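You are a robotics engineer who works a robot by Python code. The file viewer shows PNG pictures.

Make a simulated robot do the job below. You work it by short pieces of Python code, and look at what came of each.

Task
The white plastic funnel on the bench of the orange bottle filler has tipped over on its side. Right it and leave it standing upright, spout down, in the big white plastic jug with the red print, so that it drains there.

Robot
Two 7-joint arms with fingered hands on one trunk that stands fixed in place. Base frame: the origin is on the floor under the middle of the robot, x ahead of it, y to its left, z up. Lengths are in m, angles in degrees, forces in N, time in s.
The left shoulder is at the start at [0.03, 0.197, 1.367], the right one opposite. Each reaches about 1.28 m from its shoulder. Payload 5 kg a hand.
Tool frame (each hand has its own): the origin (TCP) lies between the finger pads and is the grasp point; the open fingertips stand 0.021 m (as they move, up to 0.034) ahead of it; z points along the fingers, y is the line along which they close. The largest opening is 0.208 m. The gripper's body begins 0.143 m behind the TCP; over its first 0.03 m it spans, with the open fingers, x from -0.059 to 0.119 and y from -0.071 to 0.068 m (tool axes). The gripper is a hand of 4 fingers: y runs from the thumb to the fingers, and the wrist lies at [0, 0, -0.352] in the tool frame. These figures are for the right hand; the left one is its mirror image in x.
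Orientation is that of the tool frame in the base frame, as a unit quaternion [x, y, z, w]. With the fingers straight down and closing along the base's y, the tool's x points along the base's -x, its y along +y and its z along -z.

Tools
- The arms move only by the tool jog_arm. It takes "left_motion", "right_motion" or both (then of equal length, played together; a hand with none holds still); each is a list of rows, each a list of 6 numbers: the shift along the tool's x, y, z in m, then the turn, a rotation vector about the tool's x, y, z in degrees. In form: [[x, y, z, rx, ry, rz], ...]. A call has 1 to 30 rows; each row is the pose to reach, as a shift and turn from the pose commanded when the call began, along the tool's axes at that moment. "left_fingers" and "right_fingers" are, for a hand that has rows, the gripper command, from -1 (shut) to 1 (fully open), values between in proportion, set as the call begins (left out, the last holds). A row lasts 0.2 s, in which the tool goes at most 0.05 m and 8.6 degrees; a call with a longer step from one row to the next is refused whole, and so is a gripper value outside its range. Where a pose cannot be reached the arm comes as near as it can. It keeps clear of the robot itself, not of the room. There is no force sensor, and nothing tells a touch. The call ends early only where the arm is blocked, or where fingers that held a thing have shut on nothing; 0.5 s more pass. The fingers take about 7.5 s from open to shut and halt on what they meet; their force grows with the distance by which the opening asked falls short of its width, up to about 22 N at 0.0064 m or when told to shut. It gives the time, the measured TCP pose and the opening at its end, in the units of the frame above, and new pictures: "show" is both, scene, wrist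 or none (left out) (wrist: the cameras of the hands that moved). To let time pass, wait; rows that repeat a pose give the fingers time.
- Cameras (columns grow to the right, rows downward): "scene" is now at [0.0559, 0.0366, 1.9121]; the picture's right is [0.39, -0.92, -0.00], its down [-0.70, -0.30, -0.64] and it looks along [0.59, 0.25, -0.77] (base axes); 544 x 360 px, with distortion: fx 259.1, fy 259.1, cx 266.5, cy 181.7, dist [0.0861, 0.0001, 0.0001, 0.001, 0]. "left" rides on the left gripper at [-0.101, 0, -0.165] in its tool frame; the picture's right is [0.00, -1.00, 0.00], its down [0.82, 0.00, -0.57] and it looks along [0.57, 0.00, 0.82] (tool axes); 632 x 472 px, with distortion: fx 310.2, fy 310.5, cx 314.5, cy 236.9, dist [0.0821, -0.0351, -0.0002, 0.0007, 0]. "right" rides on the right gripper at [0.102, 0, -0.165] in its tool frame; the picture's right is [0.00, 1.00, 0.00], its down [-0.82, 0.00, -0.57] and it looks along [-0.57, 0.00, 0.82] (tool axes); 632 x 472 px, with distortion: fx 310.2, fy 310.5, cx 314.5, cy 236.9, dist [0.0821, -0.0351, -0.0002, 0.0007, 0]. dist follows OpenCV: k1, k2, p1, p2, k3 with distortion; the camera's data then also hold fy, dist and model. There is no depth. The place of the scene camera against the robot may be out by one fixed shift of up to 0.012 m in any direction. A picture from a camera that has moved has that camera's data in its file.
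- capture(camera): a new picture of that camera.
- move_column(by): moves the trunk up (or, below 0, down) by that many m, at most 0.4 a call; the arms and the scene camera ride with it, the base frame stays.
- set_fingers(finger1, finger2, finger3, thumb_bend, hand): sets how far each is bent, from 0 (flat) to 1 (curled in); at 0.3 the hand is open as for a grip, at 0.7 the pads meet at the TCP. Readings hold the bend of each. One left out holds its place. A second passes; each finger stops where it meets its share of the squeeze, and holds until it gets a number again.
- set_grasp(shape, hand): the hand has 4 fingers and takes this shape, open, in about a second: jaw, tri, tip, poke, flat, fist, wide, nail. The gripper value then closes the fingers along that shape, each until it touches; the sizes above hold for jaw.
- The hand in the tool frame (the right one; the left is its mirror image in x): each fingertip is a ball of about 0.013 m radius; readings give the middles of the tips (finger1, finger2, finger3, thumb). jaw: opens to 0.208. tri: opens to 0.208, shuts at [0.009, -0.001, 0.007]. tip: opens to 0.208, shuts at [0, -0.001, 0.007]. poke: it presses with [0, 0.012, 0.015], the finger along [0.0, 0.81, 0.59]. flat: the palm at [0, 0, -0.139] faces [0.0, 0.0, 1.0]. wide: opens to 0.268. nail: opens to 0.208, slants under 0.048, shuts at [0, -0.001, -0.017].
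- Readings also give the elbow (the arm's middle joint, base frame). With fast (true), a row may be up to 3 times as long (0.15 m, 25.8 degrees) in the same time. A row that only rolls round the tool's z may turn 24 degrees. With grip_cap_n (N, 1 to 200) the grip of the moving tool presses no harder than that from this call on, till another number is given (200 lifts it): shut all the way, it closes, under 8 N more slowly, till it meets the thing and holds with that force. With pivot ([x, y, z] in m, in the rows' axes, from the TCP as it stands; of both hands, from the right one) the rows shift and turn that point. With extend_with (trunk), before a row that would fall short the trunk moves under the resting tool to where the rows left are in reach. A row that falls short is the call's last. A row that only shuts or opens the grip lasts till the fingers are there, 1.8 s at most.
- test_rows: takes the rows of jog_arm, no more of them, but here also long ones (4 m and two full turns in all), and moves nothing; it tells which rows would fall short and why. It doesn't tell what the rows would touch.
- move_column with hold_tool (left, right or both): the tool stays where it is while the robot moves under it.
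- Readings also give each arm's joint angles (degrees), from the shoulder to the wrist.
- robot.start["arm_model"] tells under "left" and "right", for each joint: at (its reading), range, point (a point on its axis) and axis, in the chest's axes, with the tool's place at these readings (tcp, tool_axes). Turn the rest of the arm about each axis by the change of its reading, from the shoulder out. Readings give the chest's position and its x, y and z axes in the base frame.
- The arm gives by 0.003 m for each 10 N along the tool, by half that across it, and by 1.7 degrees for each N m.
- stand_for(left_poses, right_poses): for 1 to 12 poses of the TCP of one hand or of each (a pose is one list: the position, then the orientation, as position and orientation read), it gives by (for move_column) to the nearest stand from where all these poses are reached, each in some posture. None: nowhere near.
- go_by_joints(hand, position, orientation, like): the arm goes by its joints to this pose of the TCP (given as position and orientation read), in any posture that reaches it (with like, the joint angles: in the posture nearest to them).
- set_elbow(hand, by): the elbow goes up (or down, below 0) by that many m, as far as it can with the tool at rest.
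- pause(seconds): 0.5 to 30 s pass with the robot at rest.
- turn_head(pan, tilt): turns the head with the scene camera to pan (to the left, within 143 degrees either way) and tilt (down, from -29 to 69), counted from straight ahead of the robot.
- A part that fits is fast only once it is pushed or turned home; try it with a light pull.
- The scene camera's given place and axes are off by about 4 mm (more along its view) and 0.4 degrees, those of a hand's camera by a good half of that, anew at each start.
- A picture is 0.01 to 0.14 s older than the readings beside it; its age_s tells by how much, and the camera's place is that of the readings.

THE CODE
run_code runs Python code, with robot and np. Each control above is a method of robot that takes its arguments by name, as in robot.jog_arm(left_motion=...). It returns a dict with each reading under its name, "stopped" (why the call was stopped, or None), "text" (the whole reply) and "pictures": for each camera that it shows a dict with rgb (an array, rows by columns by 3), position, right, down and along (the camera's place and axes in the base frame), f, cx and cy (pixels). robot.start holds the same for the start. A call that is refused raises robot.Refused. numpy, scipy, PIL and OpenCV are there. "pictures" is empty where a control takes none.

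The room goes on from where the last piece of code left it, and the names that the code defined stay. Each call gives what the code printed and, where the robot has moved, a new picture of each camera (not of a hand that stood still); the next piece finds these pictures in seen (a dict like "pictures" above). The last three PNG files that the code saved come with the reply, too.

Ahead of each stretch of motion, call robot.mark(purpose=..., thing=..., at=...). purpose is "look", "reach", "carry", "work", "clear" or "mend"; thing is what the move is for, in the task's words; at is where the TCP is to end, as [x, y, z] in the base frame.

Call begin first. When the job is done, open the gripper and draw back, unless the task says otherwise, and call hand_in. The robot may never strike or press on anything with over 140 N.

Request:
begin()

```text
The code runs in /workdir/runs/start0.
t: 0.0
left_position: [0.4504, 0.6649, 1.1854]
left_orientation: [0.0, 1.0, 0.0, -0.001]
left_finger_gap: 0.2078
left_shape: jaw
left_bend: [0.3, 0.3, 0.3, 0.3]
left_fingertips: [[-0.0366, 0.1171, 0.0081], [-0.0004, 0.1166, 0.0077], [0.0366, 0.1166, 0.0078], [0.0003, -0.1194, 0.0059]]
left_joint angles: [30.9, 11.9, -13.3, 101.7, -14.5, 53.4, 53.7]
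left_elbow: [0.1483, 0.4271, 1.7731]
right_position: [0.7192, -0.1967, 1.0149]
right_orientation: [-0.001, 1.0, -0.001, -0.002]
right_finger_gap: 0.2075
right_shape: jaw
right_bend: [0.3, 0.3, 0.3, 0.3]
right_fingertips: [[0.0368, 0.1163, 0.0092], [0.0002, 0.1164, 0.0094], [-0.0368, 0.1156, 0.009], [0.0005, -0.1194, 0.0055]]
right_joint angles: [0.2, 44.4, 0.4, 95.0, -29.7, 44.5, -67.8]
right_elbow: [0.3969, -0.3048, 1.6596]
trunk travel left (down, up): [-0.219, 0.271]
chest position: [0.0042, 0.0033, 1.365]
chest axes: [[1.0, 0.0, -0.0036], [0.0, 1.0, -0.0014], [0.0036, 0.0014, 1.0]]
head pan, tilt: [23.2, 49.8]
at 0 s; pictures: scene, right, left
```

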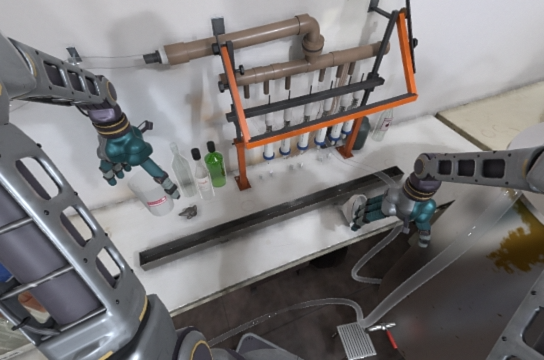

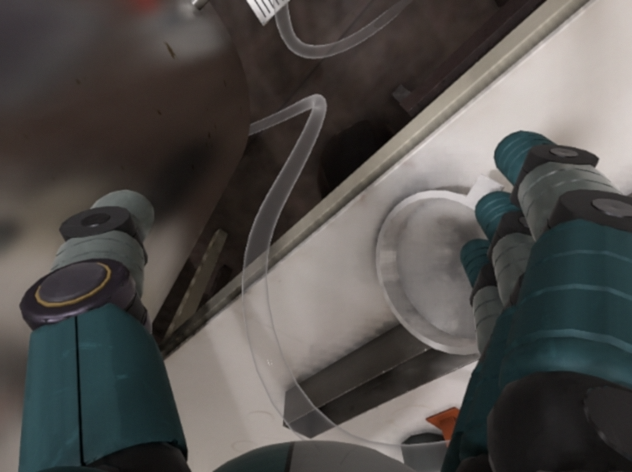

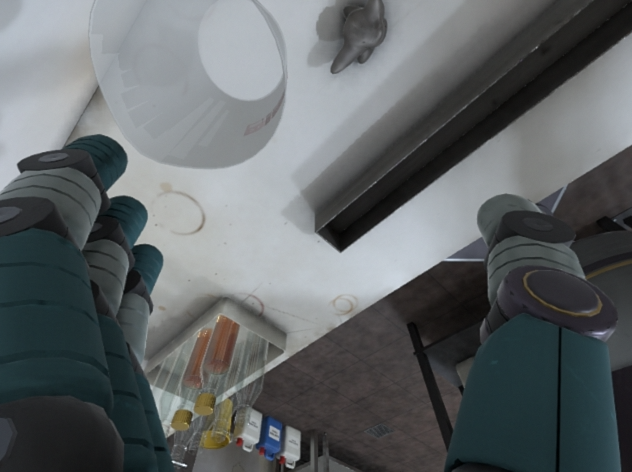

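```python
import cv2, os
from PIL import Image
from scipy.spatial.transform import Rotation as R
S=robot.start
print(S.keys())
for k,p in S['pictures'].items():
    print(k,{a:b for a,b in p.items() if a!='rgb'})
print(S['arm_model'])
def up(p,name,box=None,s=3):
    im=p['rgb'] if isinstance(p,dict) else p
    if box: im=im[box[1]:box[3],box[0]:box[2]]
    Image.fromarray(cv2.resize(im,None,fx=s,fy=s,interpolation=cv2.INTER_CUBIC)).save(name)
P0=S['pictures']
up(P0['scene'],'a.png',s=3)
up(P0['scene'],'b.png',(310,160,450,270),8)
up(P0['right'],'c.png',(330,130,560,400),4)
```

```text
dict_keys(['stopped', 'text', 't', 'left_position', 'left_orientation', 'left_finger_gap', 'left_shape', 'left_bend', 'left_fingertips', 'left_joint angles', 'left_elbow', 'right_position', 'right_orientation', 'right_finger_gap', 'right_shape', 'right_bend', 'right_fingertips', 'right_joint angles', 'right_elbow', 'trunk travel left (down, up)', 'chest position', 'chest axes', 'head pan, tilt', 'pictures', 'arm_model'])
scene {'position': array([0.0559, 0.0366, 1.9121]), 'right': array([ 3.939e-01, -9.192e-01, -1.000e-04]), 'down': array([-0.7039, -0.3016, -0.6431]), 'along': array([ 0.5911,  0.2533, -0.7658]), 'f': 259.1, 'cx': 266.5, 'cy': 181.7, 'fy': 259.1, 'dist': array([0.0861, 0.0001, 0.0001, 0.001 , 0.    ]), 'model': 'radial', 'age_s': 0.05}
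right {'position': array([ 0.619 , -0.1949,  1.1794]), 'right': array([ 5.7e-03,  1.0e+00, -2.0e-04]), 'down': array([ 0.8206, -0.0046,  0.5714]), 'along': array([ 0.5714, -0.0034, -0.8207]), 'f': 310.2, 'cx': 314.5, 'cy': 236.9, 'fy': 310.5, 'dist': array([ 0.0821, -0.0351, -0.0002,  0.0007,  0.    ]), 'model': 'radial', 'age_s': 0.039}
left {'position': array([0.5507, 0.6672, 1.3492]), 'right': array([ 5.4e-03, -1.0e+00, -1.0e-04]), 'down': array([-0.8189, -0.0044,  0.5738]), 'along': array([-0.5738, -0.003 , -0.8189]), 'f': 310.2, 'cx': 314.5, 'cy': 236.9, 'fy': 310.5, 'dist': array([ 0.0821, -0.0351, -0.0002,  0.0007,  0.    ]), 'model': 'radial', 'age_s': 0.051}
{'left': {'at': [30.94, 11.91, -13.27, 101.74, -14.48, 53.37, 53.69], 'range': [[-129.0, 129.0], [-84.0, 118.0], [-147.0, 147.0], [2.0, 147.0], [-164.0, 164.0], [-115.0, 115.0], [-172.0, 172.0]], 'point': [[0.0257, 0.1341, -0.1652], [0.0251, 0.1949, 0.0021], [0.0501, 0.2572, 0.129], [0.1385, 0.4273, 0.4069], [0.2439, 0.518, 0.3569], [0.4392, 0.661, 0.1792], [0.4396, 0.6611, 0.1092]], 'axis': [[-0.0034, 0.3415, 0.9399], [-0.513, 0.8062, -0.2948], [-0.1739, -0.4339, -0.884], [-0.6923, 0.6923, -0.2036], [-0.6504, -0.4763, 0.5918], [-0.5921, 0.8059, -0.0021], [-0.0062, -0.0019, 1.0]], 'slides': [False, False, False, False, False, False, False], 'tcp': [0.4413, 0.6617, -0.173], 'tool_axes': [[-1.0, 0.0, -0.0062], [0.0, 1.0, 0.0019], [0.0062, 0.0019, -1.0]]}, 'right': {'at': [0.2, 44.38, 0.42, 94.99, -29.69, 44.52, -67.83], 'range': [[-129.0, 129.0], [-84.0, 118.0], [-147.0, 147.0], [2.0, 147.0], [-164.0, 164.0], [-115.0, 115.0], [-172.0, 172.0]], 'point': [[0.0257, -0.1376, -0.1656], [0.0251, -0.1989, 0.0015], [0.1252, -0.2345, 0.0981], [0.3895, -0.3071, 0.2952], [0.5145, -0.2793, 0.2215], [0.7108, -0.1994, 0.0088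], [0.7112, -0.1992, -0.0612]], 'axis': [[0.0033, 0.3443, -0.9389], [0.0023, 0.9389, 0.3443], [0.6971, -0.2484, 0.6726], [-0.003, 0.9371, 0.3491], [0.6537, 0.266, -0.7085], [-0.3774, 0.9261, -0.0005], [0.0061, 0.0019, -1.0]], 'slides': [False, False, False, False, False, False, False], 'tcp': [0.7129, -0.1987, -0.3434], 'tool_axes': [[-1.0, 0.0001, -0.0061], [0.0001, 1.0, 0.0019], [0.0061, 0.0019, -1.0]]}}
at 0 s; pictures: a.png, b.png, c.png
```

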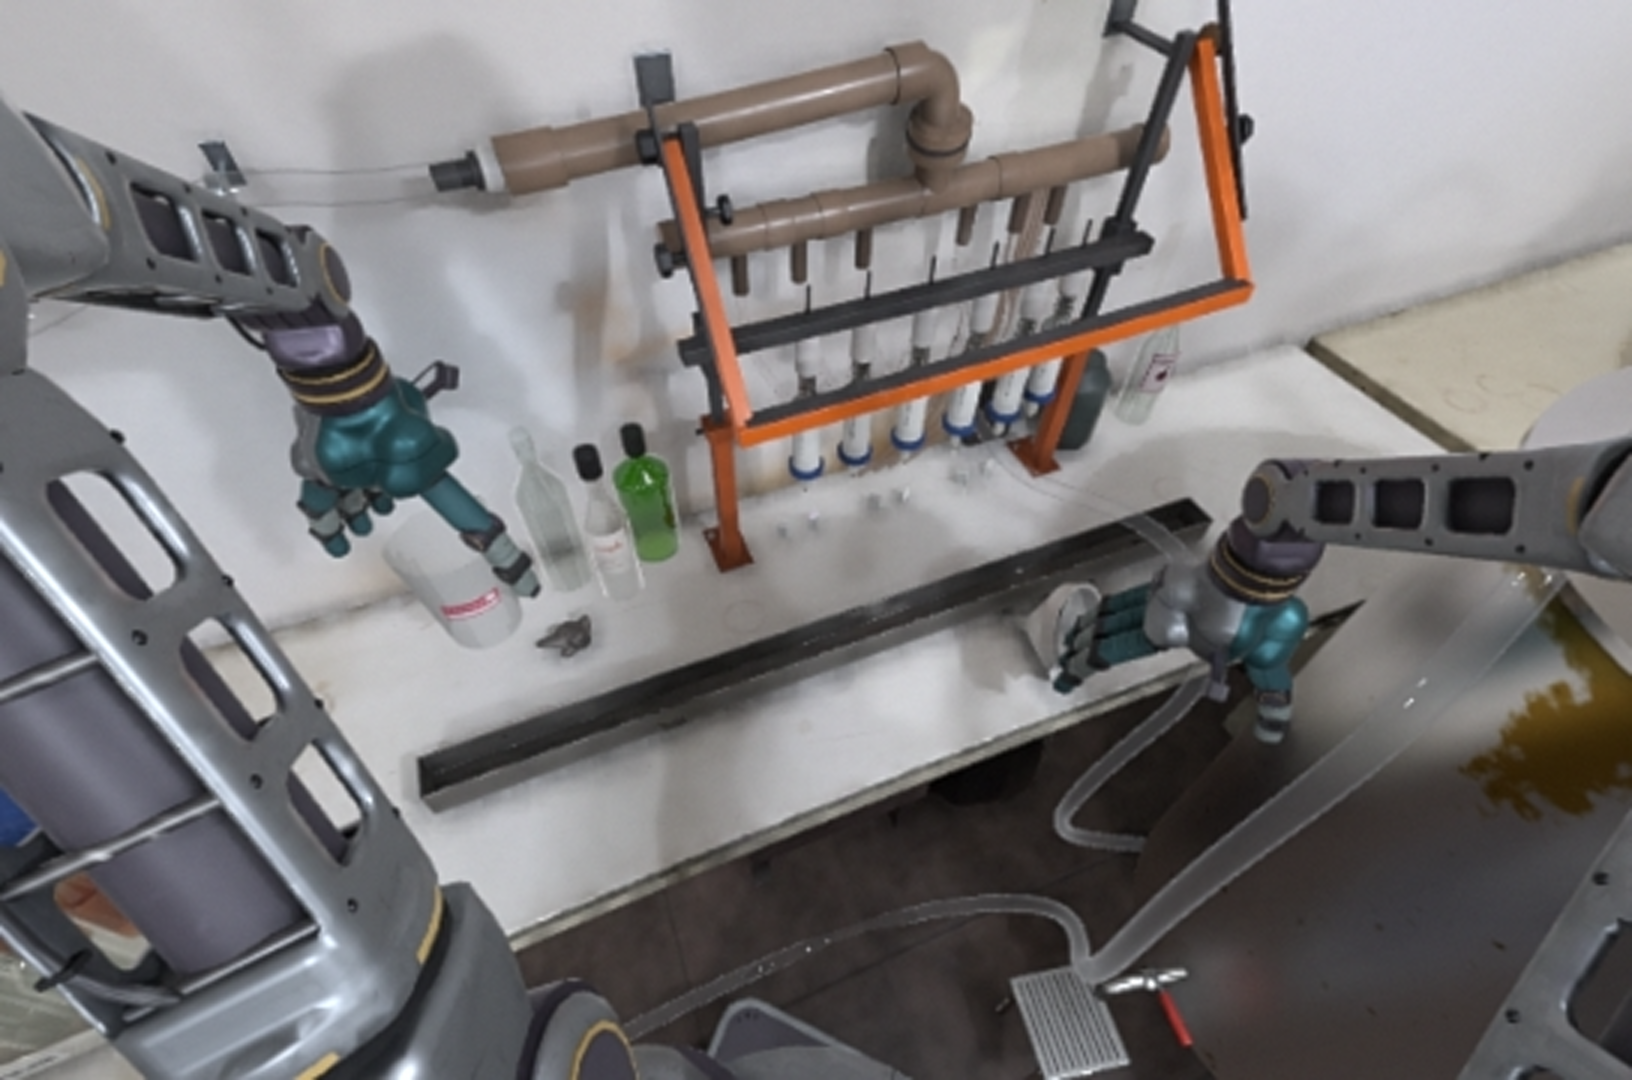

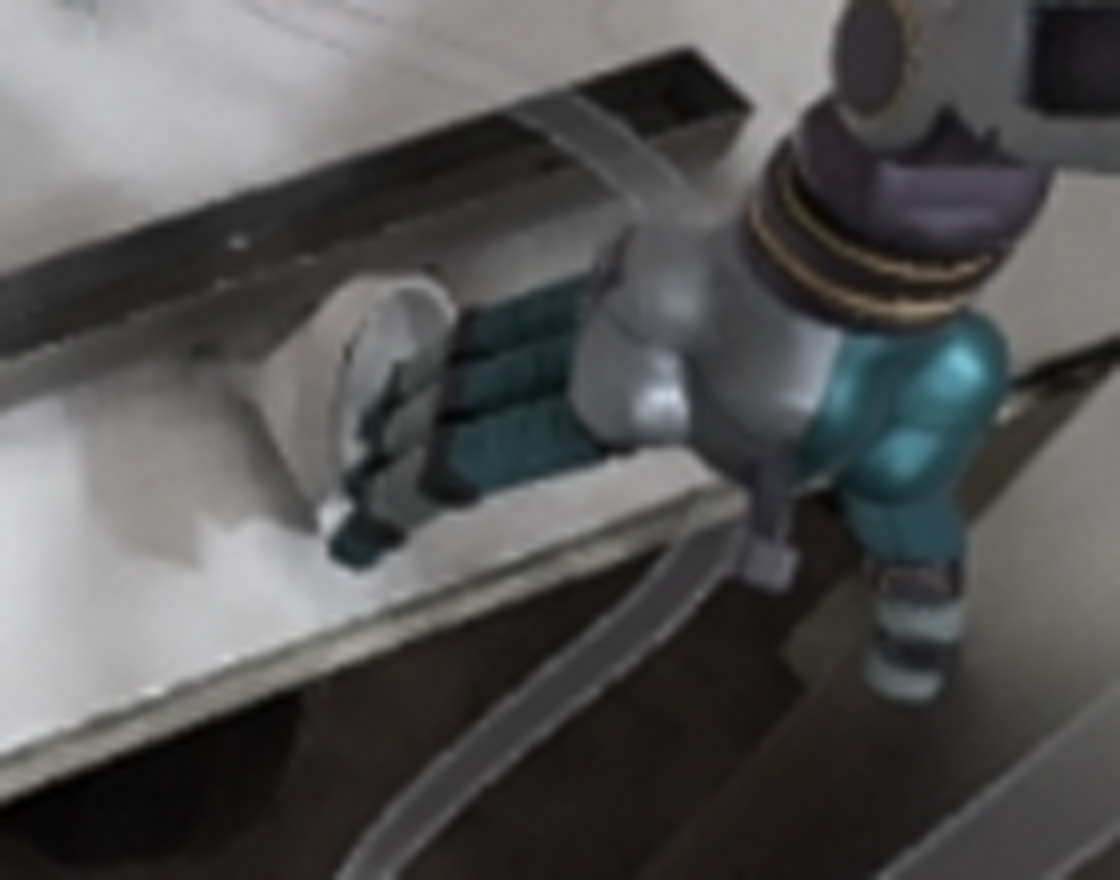

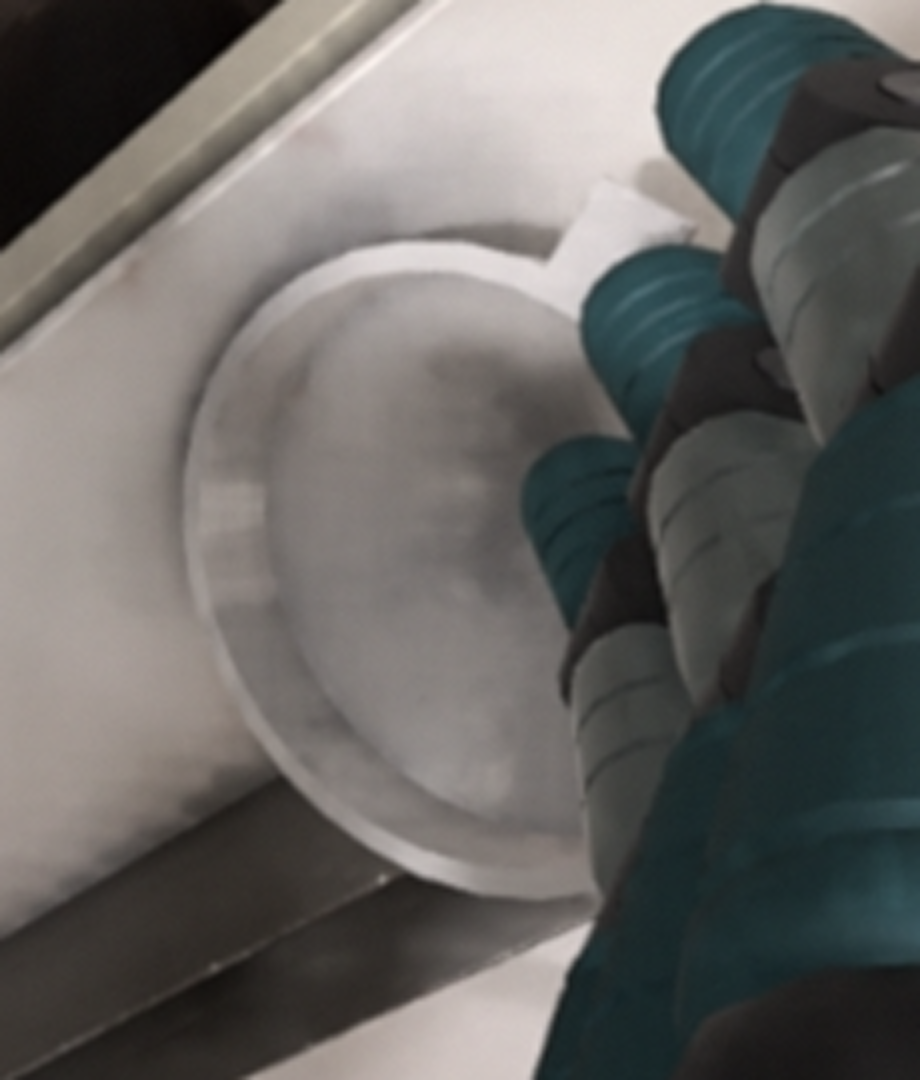

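```python
def K(p): return np.array([[p['f'],0,p['cx']],[0,p['fy'],p['cy']],[0,0,1.]])
def ray(p,u,v):
    x,y=cv2.undistortPoints(np.array([[[u,v]]],float),K(p),np.array(p['dist'],float))[0,0]
    d=x*np.array(p['right'])+y*np.array(p['down'])+np.array(p['along'])
    return np.array(p['position']),d/np.linalg.norm(d)
def proj(p,X):
    X=np.atleast_2d(X)-np.array(p['position'])
    M=np.array([p['right'],p['down'],p['along']])
    Y=X@M.T
    x=Y[:,0]/Y[:,2];y=Y[:,1]/Y[:,2]
    k1,k2,p1,p2,k3=p['dist'];r2=x*x+y*y
    rad=1+k1*r2+k2*r2**2+k3*r2**3
    xd=x*rad+2*p1*x*y+p2*(r2+2*x*x); yd=y*rad+p1*(r2+2*y*y)+2*p2*x*y
    return np.c_[p['f']*xd+p['cx'],p['fy']*yd+p['cy']]
def onz(p,u,v,z):
    o,d=ray(p,u,v); return o+d*(z-o[2])/d[2]
def tri(*obs):
    A=np.zeros((3,3));b=np.zeros(3);rs=[]
    for p,u,v in obs:
        o,d=ray(p,u,v);M=np.eye(3)-np.outer(d,d);A+=M;b+=M@o;rs.append((o,d))
    X=np.linalg.solve(A,b)
    return X,[float(np.linalg.norm(np.cross(X-o,d))) for o,d in rs]
np.set_printoptions(precision=4,suppress=True)
def grid(p,name,box,s=6,step=10,pts=None,gain=None):
    im=p['rgb'][box[1]:box[3],box[0]:box[2]]
    if gain: im=np.clip((im.astype(float)-gain[0])*255/(gain[1]-gain[0]),0,255).astype(np.uint8)
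    im=cv2.resize(np.ascontiguousarray(im),None,fx=s,fy=s,interpolation=cv2.INTER_CUBIC)
    f=lambda u,v:(int(round((u-box[0]+.5)*s-.5)),int(round((v-box[1]+.5)*s-.5)))
    for u in range((box[0]//step+1)*step,box[2],step):
        x,_=f(u,0);cv2.line(im,(x,0),(x,8),(255,255,0),1);cv2.putText(im,str(u),(x-12,20),0,.38,(255,255,0),1)
        for v in range((box[1]//step+1)*step,box[3],step):
            cv2.circle(im,f(u,v),1,(255,255,0),-1)
    for v in range((box[1]//step+1)*step,box[3],step):
        _,y=f(0,v);cv2.putText(im,str(v),(2,y+4),0,.38,(255,255,0),1)
    if pts is not None:
        for q,c in pts:
            for u,v in q: 
                if np.isfinite(u) and abs(u)<5000 and abs(v)<5000: cv2.circle(im,f(u,v),1,c,-1)
    Image.fromarray(im).save(name)
grid(P0['scene'],'a.png',(110,130,240,280),7)
grid(P0['left'],'b.png',(70,0,400,270),4,20)
grid(P0['right'],'c.png',(250,330,480,472),5,20)
```

```text
at 0 s; pictures: a.png, b.png, c.png
```

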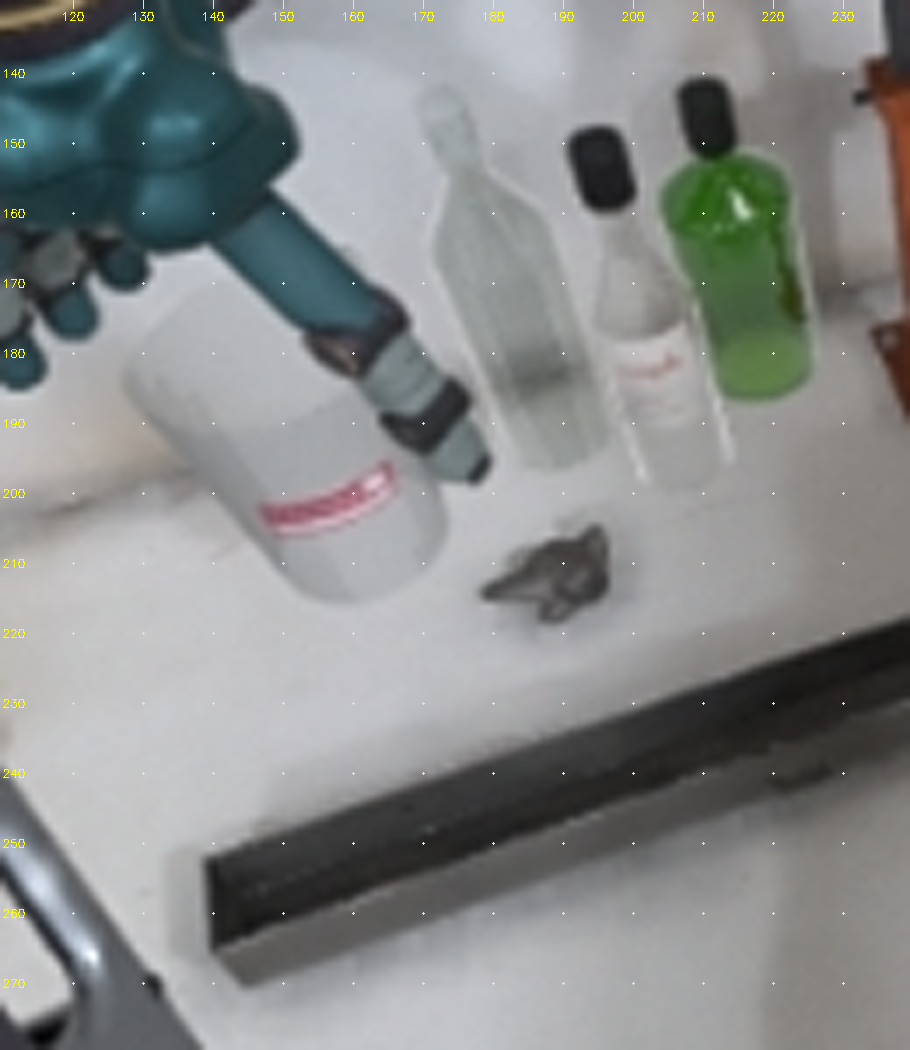

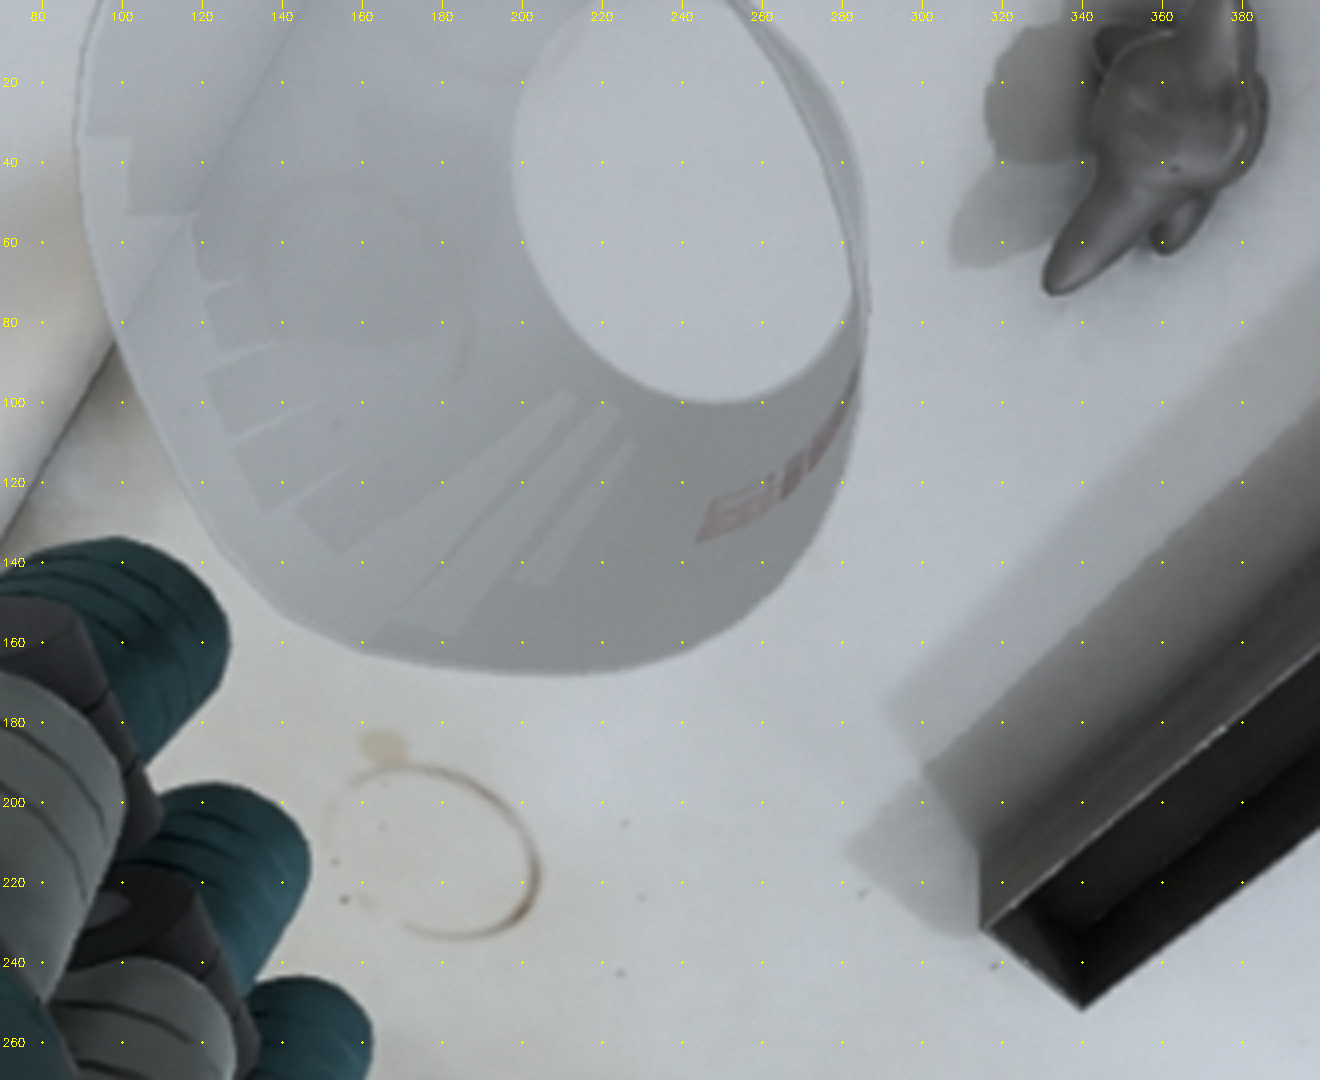

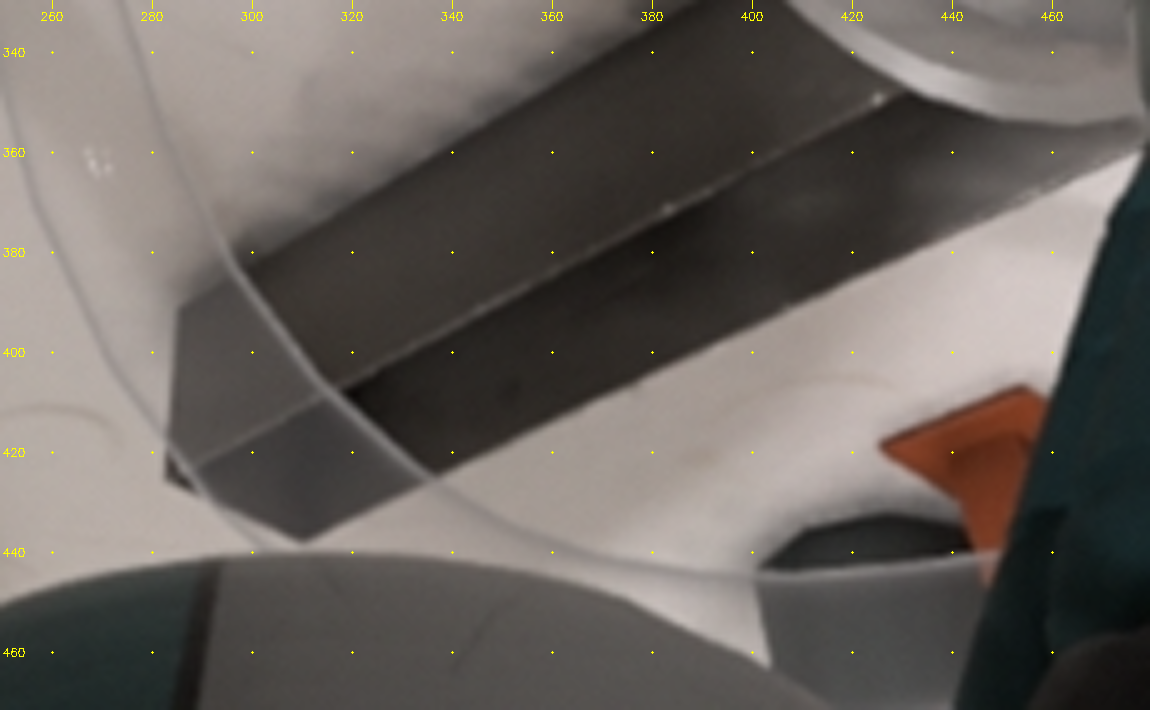

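```python
sc,l0,r0=P0['scene'],P0['left'],P0['right']
print('tray L back top',tri((sc,138.8,252),(l0,315,231.5)))
print('tray L front top',tri((sc,140,265),(l0,340.3,252)))
print('tray R front top',tri((sc,403.6,172.8),(r0,283,425.5)))
print('tray R back top',tri((sc,396,165.3),(r0,310,438)))
X,_=tri((sc,138.8,252),(l0,315,231.5))
for z in (.76,.78,.8,.82,.84):
    print(z,onz(l0,314.5,210,z),onz(sc,145,270.5,z),onz(r0,285,391.5,z))
print('ear',tri((sc,178.5,214.3),(l0,332,72)))
grid(sc,'a.png',(320,130,420,245),9,gain=(0,220))
grid(sc,'b.png',(115,155,185,225),14,gain=(120,220))
grid(l0,'c.png',(70,0,320,190),5,20,gain=(110,200))
```

```text
tray L back top (array([0.2786, 0.6671, 0.9495]), [0.002785470614244362, 0.002785470614244193])
tray L front top (array([0.2397, 0.626 , 0.9512]), [0.003081724117306693, 0.0030817241173067577])
tray R front top (array([ 1.1117, -0.24  ,  0.9533]), [0.004293652951182218, 0.004293652951182274])
tray R back top (array([ 1.1514, -0.2016,  0.9527]), [0.003773032927878701, 0.003773032927878626])
0.76 [0.2096 0.6654 0.76  ] [0.2629 0.7096 0.76  ] [ 1.3726 -0.2718  0.76  ]
0.78 [0.2211 0.6655 0.78  ] [0.2593 0.698  0.78  ] [ 1.3366 -0.2682  0.78  ]
0.8 [0.2327 0.6655 0.8   ] [0.2557 0.6863 0.8   ] [ 1.3007 -0.2645  0.8   ]
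0.82 [0.2443 0.6656 0.82  ] [0.2521 0.6746 0.82  ] [ 1.2648 -0.2608  0.82  ]
0.84 [0.2559 0.6657 0.84  ] [0.2485 0.6629 0.84  ] [ 1.2288 -0.2571  0.84  ]
ear (array([0.4921, 0.648 , 0.9231]), [0.0032558108571180697, 0.0032558108571183204])
at 0 s; pictures: a.png, b.png, c.png
```

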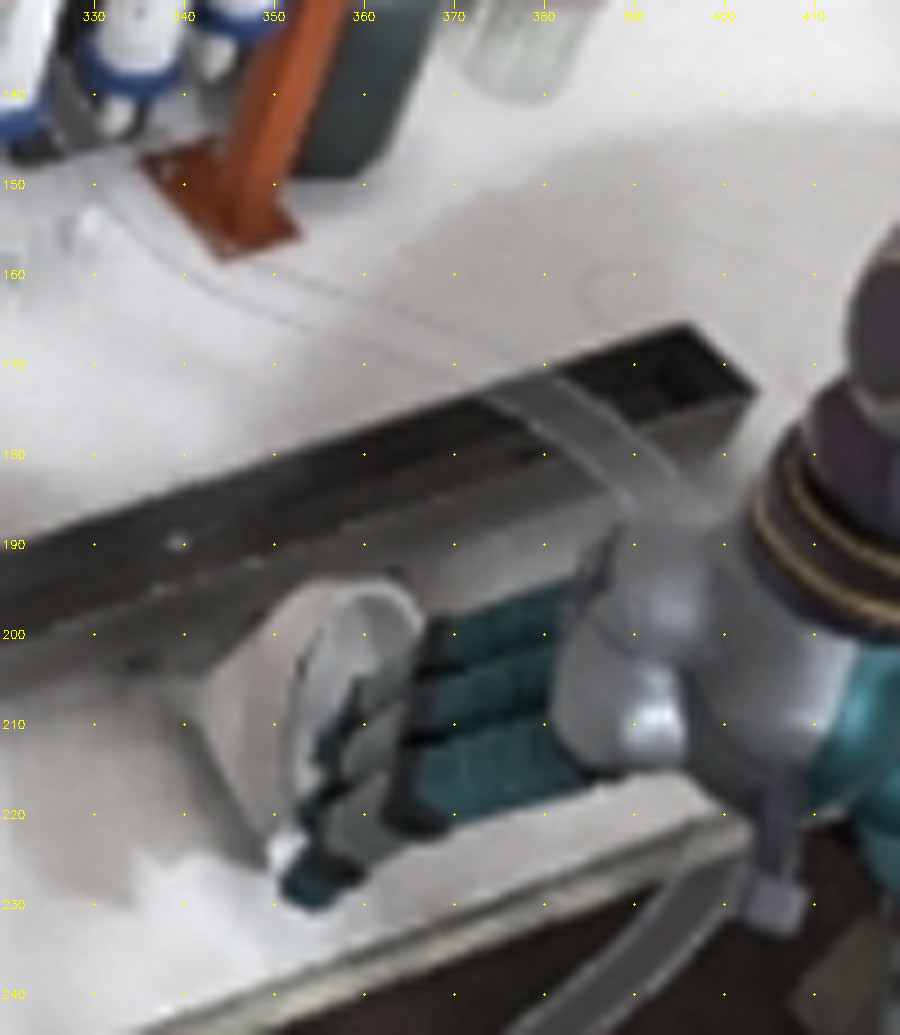

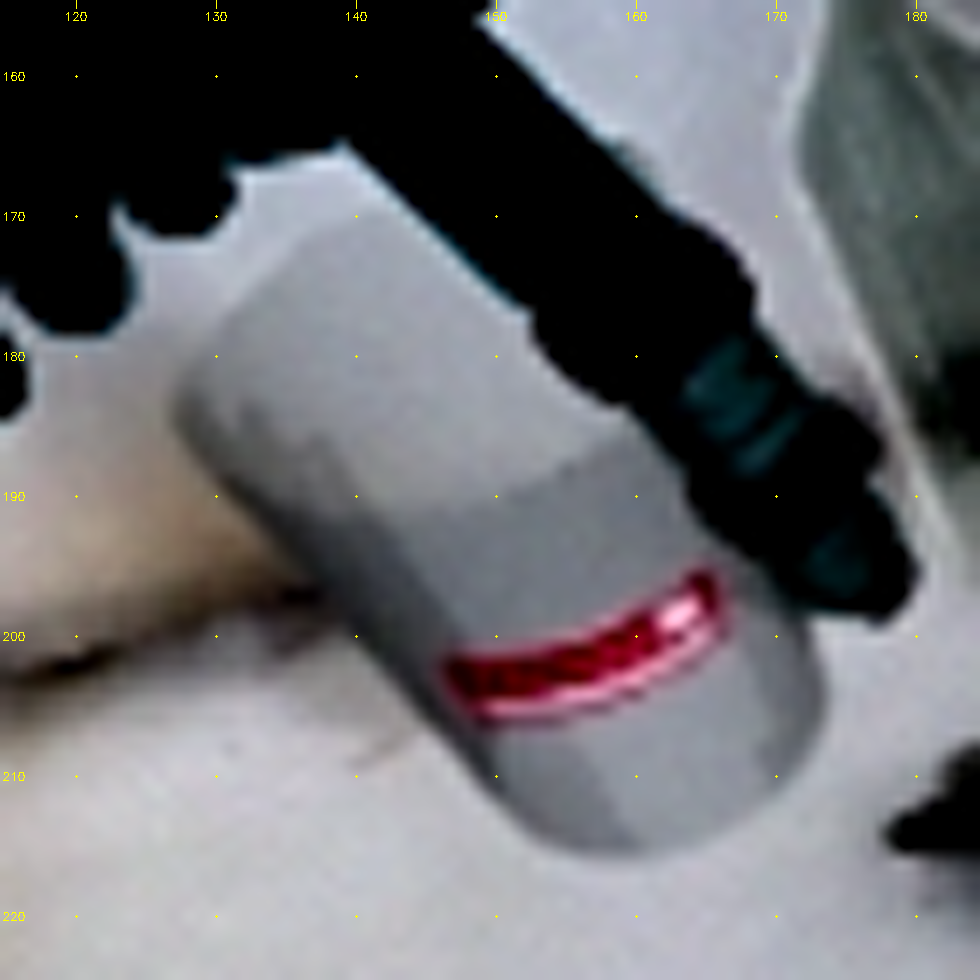

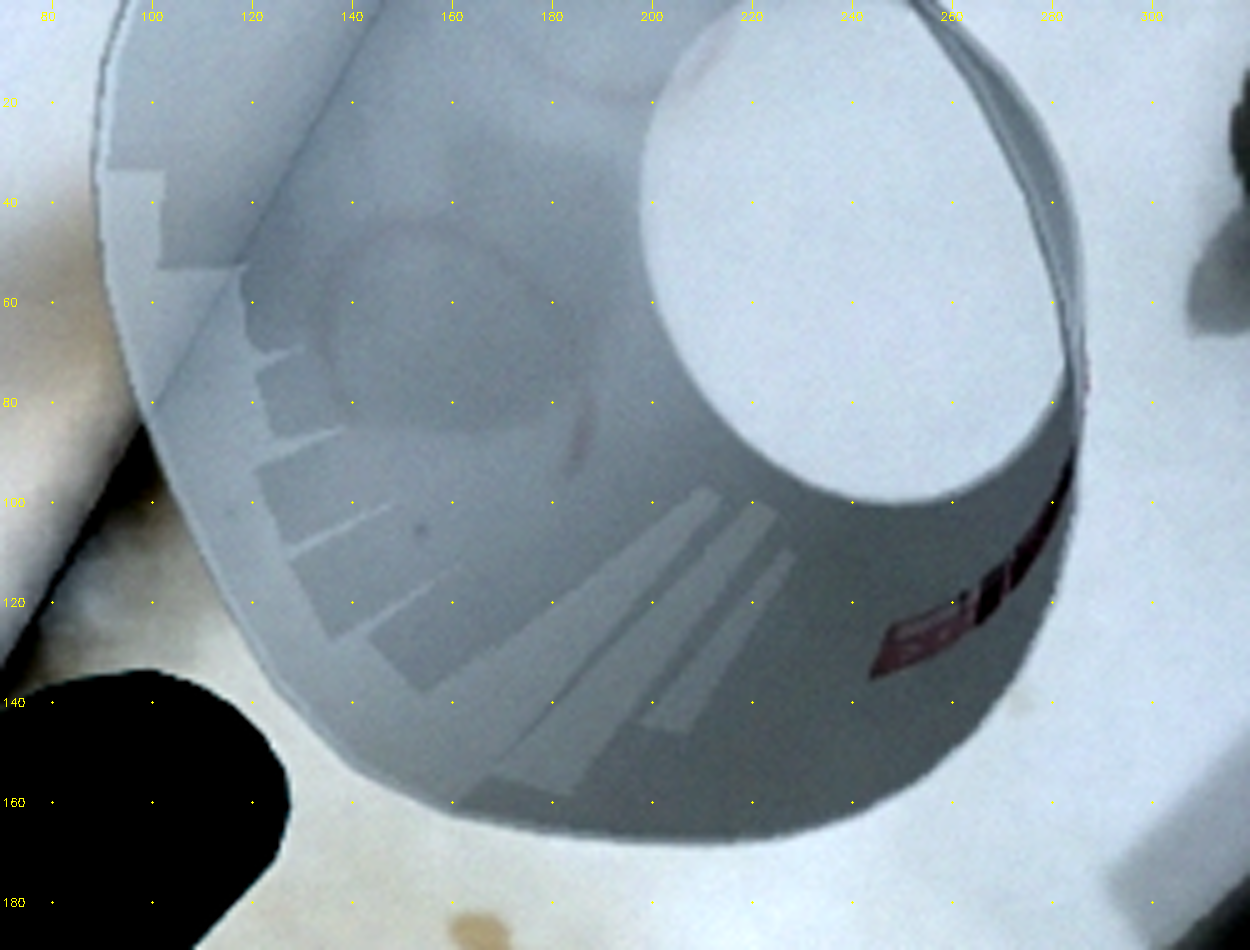

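```python
from scipy.optimize import least_squares
print('foot',tri((sc,353.2,155.8),(r0,425,418.5)),tri((sc,344.3,158.6),(r0,455,406.5)))
def circ(c,n,r,N=360):
    n=np.array(n,float);n/=np.linalg.norm(n)
    a=np.cross(n,[0,0,1.]) if abs(n[2])<.99 else np.cross(n,[0,1.,0]);a/=np.linalg.norm(a);b=np.cross(n,a)
    t=np.linspace(0,2*np.pi,N,endpoint=False)
    return np.array(c)+r*(np.outer(np.cos(t),a)+np.outer(np.sin(t),b))
def dist_curve(p,C,pts):
    q=proj(p,C);out=[]
    a=q;b=np.roll(q,-1,0);d=b-a
    for x in pts:
        t=np.clip(((x-a)*d).sum(1)/(d*d).sum(1),0,1)
        e=a+d*t[:,None]-x;n=np.linalg.norm(e,axis=1);i=n.argmin()
        out.append(n[i]*np.sign(d[i,0]*e[i,1]-d[i,1]*e[i,0]))
    return np.array(out)
rimL=np.array([(94,0),(89.5,15),(88.5,35),(91,60),(98,82),(110,110),(124,136),(140,153),(160,163),(180,166.5),(210,168),(230,166),(250,157),(267,143),(279,122),(284.5,100),(284,70),(277,42),(268,22),(253,0)],float)
rimS=np.array([(127,183),(130,178),(136,172),(141,170),(130,188.5),(136,191),(142,191.6),(150,190),(156,187.3),(159,185.3)],float)
botL=np.array([(213,0),(202,16),(197.5,40),(201,63),(212,83),(228,96),(248,100.5),(266,96),(278,84)],float)
botS=np.array([(152,213.5),(156,215.5),(160,215.8),(165,214.5),(170,211),(173,206)],float)
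for z in (.89,.9,.91):
    r=least_squares(lambda x:np.r_[dist_curve(l0,circ([x[0],x[1],z+.003],[0,0,1],x[2]-.002),botL),dist_curve(sc,circ([x[0],x[1],z],[0,0,1],x[2]),botS)],[.47,.78,.06])
    print(z,r.x,r.fun)
r=least_squares(lambda x:np.r_[dist_curve(l0,circ(x[:3],[0,0,1],x[3]),rimL)*.3,dist_curve(sc,circ(x[:3],[0,0,1],x[3]),rimS)],[.47,.78,1.1,.07])
print(r.x,r.fun)
jr=r.x
for u,v in rimL:
    X=onz(l0,u,v,jr[2]);print(X,np.linalg.norm(X[:2]-jr[:2]))
```

```text
foot (array([1.2097, 0.0025, 0.8932]), [0.005331385439443129, 0.005331385439443482]) (array([1.1667, 0.0436, 0.8944]), [0.004047047516863461, 0.004047047516863506])
0.89 [0.5106 0.7583 0.0563] [-1.6845  0.5712  1.4815  0.4524 -0.5242 -0.7398 -0.2013 -0.795  -0.6876
  0.257   1.1804  1.6109  2.0794  2.673   2.9547]
0.9 [0.5115 0.7559 0.0554] [-1.5081  0.5917  1.42    0.3983 -0.5183 -0.6272  0.0808 -0.3432 -0.1364
 -0.5318 -0.0513  0.2827  0.7932  1.5833  2.3934]
0.91 [0.5124 0.7534 0.0546] [-1.3513  0.5959  1.3472  0.3382 -0.5111 -0.5083  0.3756  0.1305  0.4425
 -1.4602 -1.3163 -1.0605 -0.5131  0.4483  1.672 ]
[0.5086 0.7568 1.0972 0.0677] [ 0.3078  0.4375  0.8857  0.9583  1.1011  0.4124 -1.2068 -1.8508 -1.1451
  0.2744  1.3948  1.246   1.1883  0.6193  0.2443 -0.1125 -0.4407 -0.732
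 -0.9087 -0.9619 -2.7527 -0.9589 -0.3262  0.5632 -1.6607 -0.1725  0.3414
  0.8556  0.9711  0.9257]
[0.5547 0.8057 1.0972] 0.06722337124055763
[0.547  0.8117 1.0972] 0.06695505778676752
[0.5362 0.8167 1.0972] 0.06599247038388721
[0.5218 0.821  1.0972] 0.06558969969767393
[0.5083 0.8218 1.0972] 0.06499123774709031
[0.4895 0.8206 1.0972] 0.0665859152919066
[0.4704 0.8172 1.0972] 0.07146310507773017
[0.457  0.8093 1.0972] 0.07368697388387856
[0.4487 0.7958 1.0972] 0.07146413137879837
[0.446  0.7802 1.0972] 0.0668610552176653
[0.4451 0.7555 1.0972] 0.06354637818910051
[0.4471 0.7384 1.0972] 0.06419528052261449
[0.4552 0.7206 1.0972] 0.06454833092397497
[0.467  0.7054 1.0972] 0.0661222836758267
[0.4834 0.6946 1.0972] 0.06710300067169912
[0.4991 0.6895 1.0972] 0.06799889655547042
[0.5185 0.6887 1.0972] 0.06876776870117174
[0.5348 0.6926 1.0972] 0.06936836622976332
[0.5455 0.6977 1.0972] 0.06966508800920533
[0.5564 0.7062 1.0972] 0.06963746975396781
at 0 s; pictures: none, as the robot has not moved
```

```python
def avg(cam,n=8):
    ps=[robot.capture(camera=cam)['pictures'][cam] for i in range(n)]
    p=dict(ps[-1]);p['rgb']=np.mean([q['rgb'].astype(float) for q in ps],0).round().astype(np.uint8);return p
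sc1=avg('scene',4)
grid(sc1,'a.png',(322,185,378,235),18,5,gain=(40,210))
grid(r0,'b.png',(365,165,520,365),6,10,gain=(60,230))
```

```text
at 0 s; pictures: a.png, b.png
```

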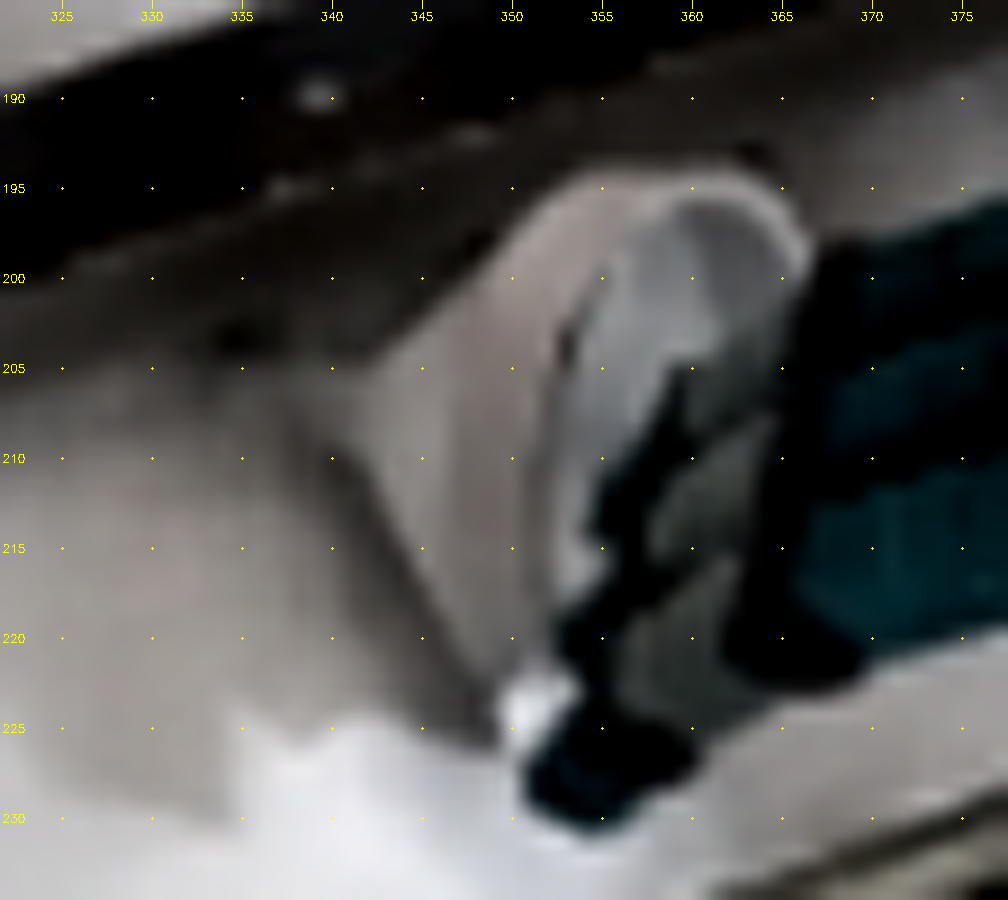

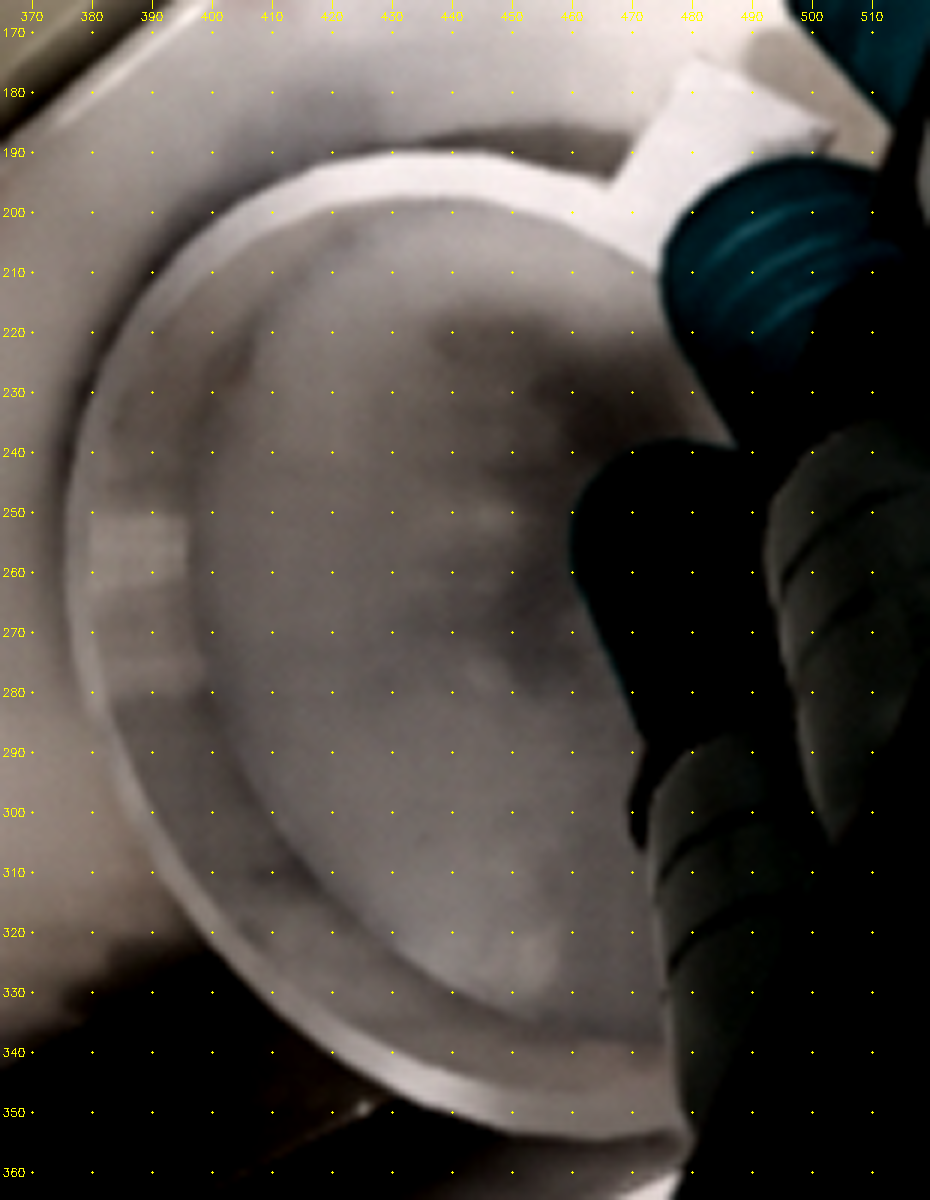

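```python
outR=np.array([(465,194.5),(450,190.5),(435,189.3),(420,191.3),(405,198),(392,209.5),(382,225),(376.5,243),(375.3,260),(378,278),(385,297),(398,320),(410,333.5),(425,345),(440,351.3),(455,354.3),(470,354.3)],float)
inR=np.array([(473,209),(460,202),(447,198.3),(433,197.3),(420,199.3),(407,205),(394,217),(380,252),(380,268),(383,283),(392,304),(405,322),(420,337),(436,345.5),(448,349)],float)
in2R=np.array([(423,204),(408,218),(400,234),(396.3,255),(398,277),(404,293),(415,310),(430,324),(448,334),(465,338)],float)
outS=np.array([(358,194.6),(361,194.1),(364,195.2),(366.5,198.5),(352,204),(350.8,211),(350.7,217),(354,199)],float)
inS=np.array([(360.5,195.8),(363.5,196.8),(365.3,199.3),(356,198.5),(353.7,204),(352.5,210),(352.3,216)],float)
def nvec(az,el): return np.array([np.cos(el)*np.cos(az),np.cos(el)*np.sin(az),np.sin(el)])
def res(x):
    c=x[:3];n=nvec(x[3],x[4]);R0,R1,h,R2=x[5:9]
    return np.r_[dist_curve(r0,circ(c,n,R0),outR),dist_curve(r0,circ(c,n,R1),inR),dist_curve(r0,circ(c-h*n,n,R2),in2R)*.5,dist_curve(sc,circ(c,n,R0),outS),dist_curve(sc,circ(c,n,R1),inS),(R2-R1)*300]
r=least_squares(res,[.8,-.08,.96,-1.8,.5,.07,.065,.02,.065])
print(r.x,np.degrees(r.x[3:5]),r.fun)
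fx=r.x;c=fx[:3];n=nvec(*fx[3:5]);print(n,circ(c,n,fx[5])[:,2].min())
ax=np.array([c-t*n for t in np.arange(0,.2,.01)])
grid(sc1,'a.png',(322,185,378,235),18,5,gain=(40,210),pts=[(proj(sc,circ(c,n,fx[5])),(255,0,0)),(proj(sc,circ(c-fx[7]*n,n,fx[8]+.002)),(0,255,0)),(proj(sc,ax),(0,255,255))])
print(np.c_[ax,proj(sc,ax)])
print('tab',tri((sc,350.5,224),(r0,486,187)))
```

```text
[ 0.8155 -0.0853  0.9543 -1.8297  0.4922  0.0761  0.0697  0.0241  0.0684] [-104.8357   28.1995] [-0.9883 -0.1949 -0.0164 -0.3129 -0.4176 -0.3644 -0.619  -0.6513 -0.5811
  0.0059  0.9218  0.5121  0.2001 -0.1544  0.4025  0.7568  0.5634 -0.1735
  0.0811  0.5612  0.8301  0.7732  0.607   0.7439 -0.0518 -0.2165 -0.0859
  0.2397  0.2713 -1.3309 -1.6521 -1.989  -0.4466 -0.2366  0.0586  0.1645
 -0.2442 -0.1817 -0.0753  0.1659  0.3249  0.5556  0.6902  2.2886  2.5133
  1.3447 -0.6577 -0.7078 -0.9514 -0.4188  2.2325  2.7255  1.9007  0.3321
  0.2376  0.1607 -0.0732 -0.3918]
[-0.2257 -0.8519  0.4725] 0.8872364108764335
[[  0.8155  -0.0853   0.9543 360.245  208.595 ]
 [  0.8177  -0.0767   0.9496 358.0475 208.1623]
 [  0.82    -0.0682   0.9449 355.8801 207.7356]
 [  0.8223  -0.0597   0.9401 353.7422 207.3148]
 [  0.8245  -0.0512   0.9354 351.6331 206.8997]
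 [  0.8268  -0.0427   0.9307 349.5522 206.4903]
 [  0.829   -0.0341   0.926  347.4988 206.0864]
 [  0.8313  -0.0256   0.9212 345.4723 205.6879]
 [  0.8335  -0.0171   0.9165 343.4722 205.2946]
 [  0.8358  -0.0086   0.9118 341.4979 204.9065]
 [  0.838   -0.0001   0.9071 339.5489 204.5234]
 [  0.8403   0.0085   0.9023 337.6245 204.1452]
 [  0.8426   0.017    0.8976 335.7244 203.7719]
 [  0.8448   0.0255   0.8929 333.8479 203.4033]
 [  0.8471   0.034    0.8882 331.9947 203.0393]
 [  0.8493   0.0425   0.8834 330.1642 202.6799]
 [  0.8516   0.0511   0.8787 328.356  202.3249]
 [  0.8538   0.0596   0.874  326.5696 201.9743]
 [  0.8561   0.0681   0.8693 324.8046 201.6279]
 [  0.8584   0.0766   0.8645 323.0606 201.2857]]
tab (array([ 0.7271, -0.062 ,  0.951 ]), [0.0034065296169765737, 0.003406529616976459])
at 0 s; pictures: a.png
```

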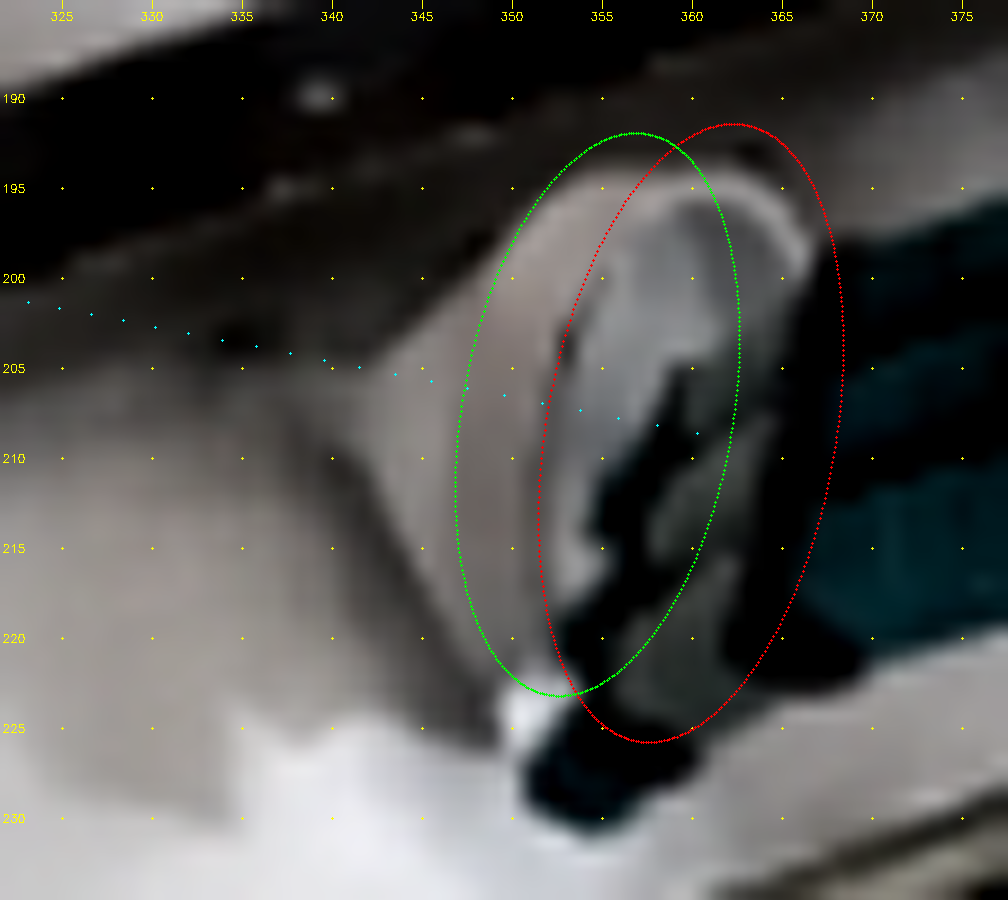

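```python
def tips(s,h):
    return np.array(s[h+'_position'])+R.from_quat(s[h+'_orientation']).apply(np.array(s[h+'_fingertips']))
def ball(p,c,r=.013):
    return proj(p,circ(c,c-p['position'],r,40))
print(proj(sc,tips(S,'left')),proj(sc,tips(S,'right')))
grid(sc1,'a.png',(95,150,195,210),12,5,pts=[(ball(sc,t),(255,0,0)) for t in tips(S,'left')])
grid(sc1,'b.png',(340,195,440,255),12,5,pts=[(ball(sc,t),(255,0,0)) for t in tips(S,'right')],gain=(0,180))
grid(r0,'c.png',(0,0,632,472),2,50,pts=[(ball(r0,t),(255,0,0)) for t in tips(S,'right')])
```

```text
[[131.0105 167.0656]
 [124.0044 173.5353]
 [116.3985 180.5296]
 [177.9969 193.089 ]] [[356.4681 226.7385]
 [358.109  219.4305]
 [359.9787 212.3462]
 [424.6594 241.1172]]
at 0 s; pictures: a.png, b.png, c.png
```

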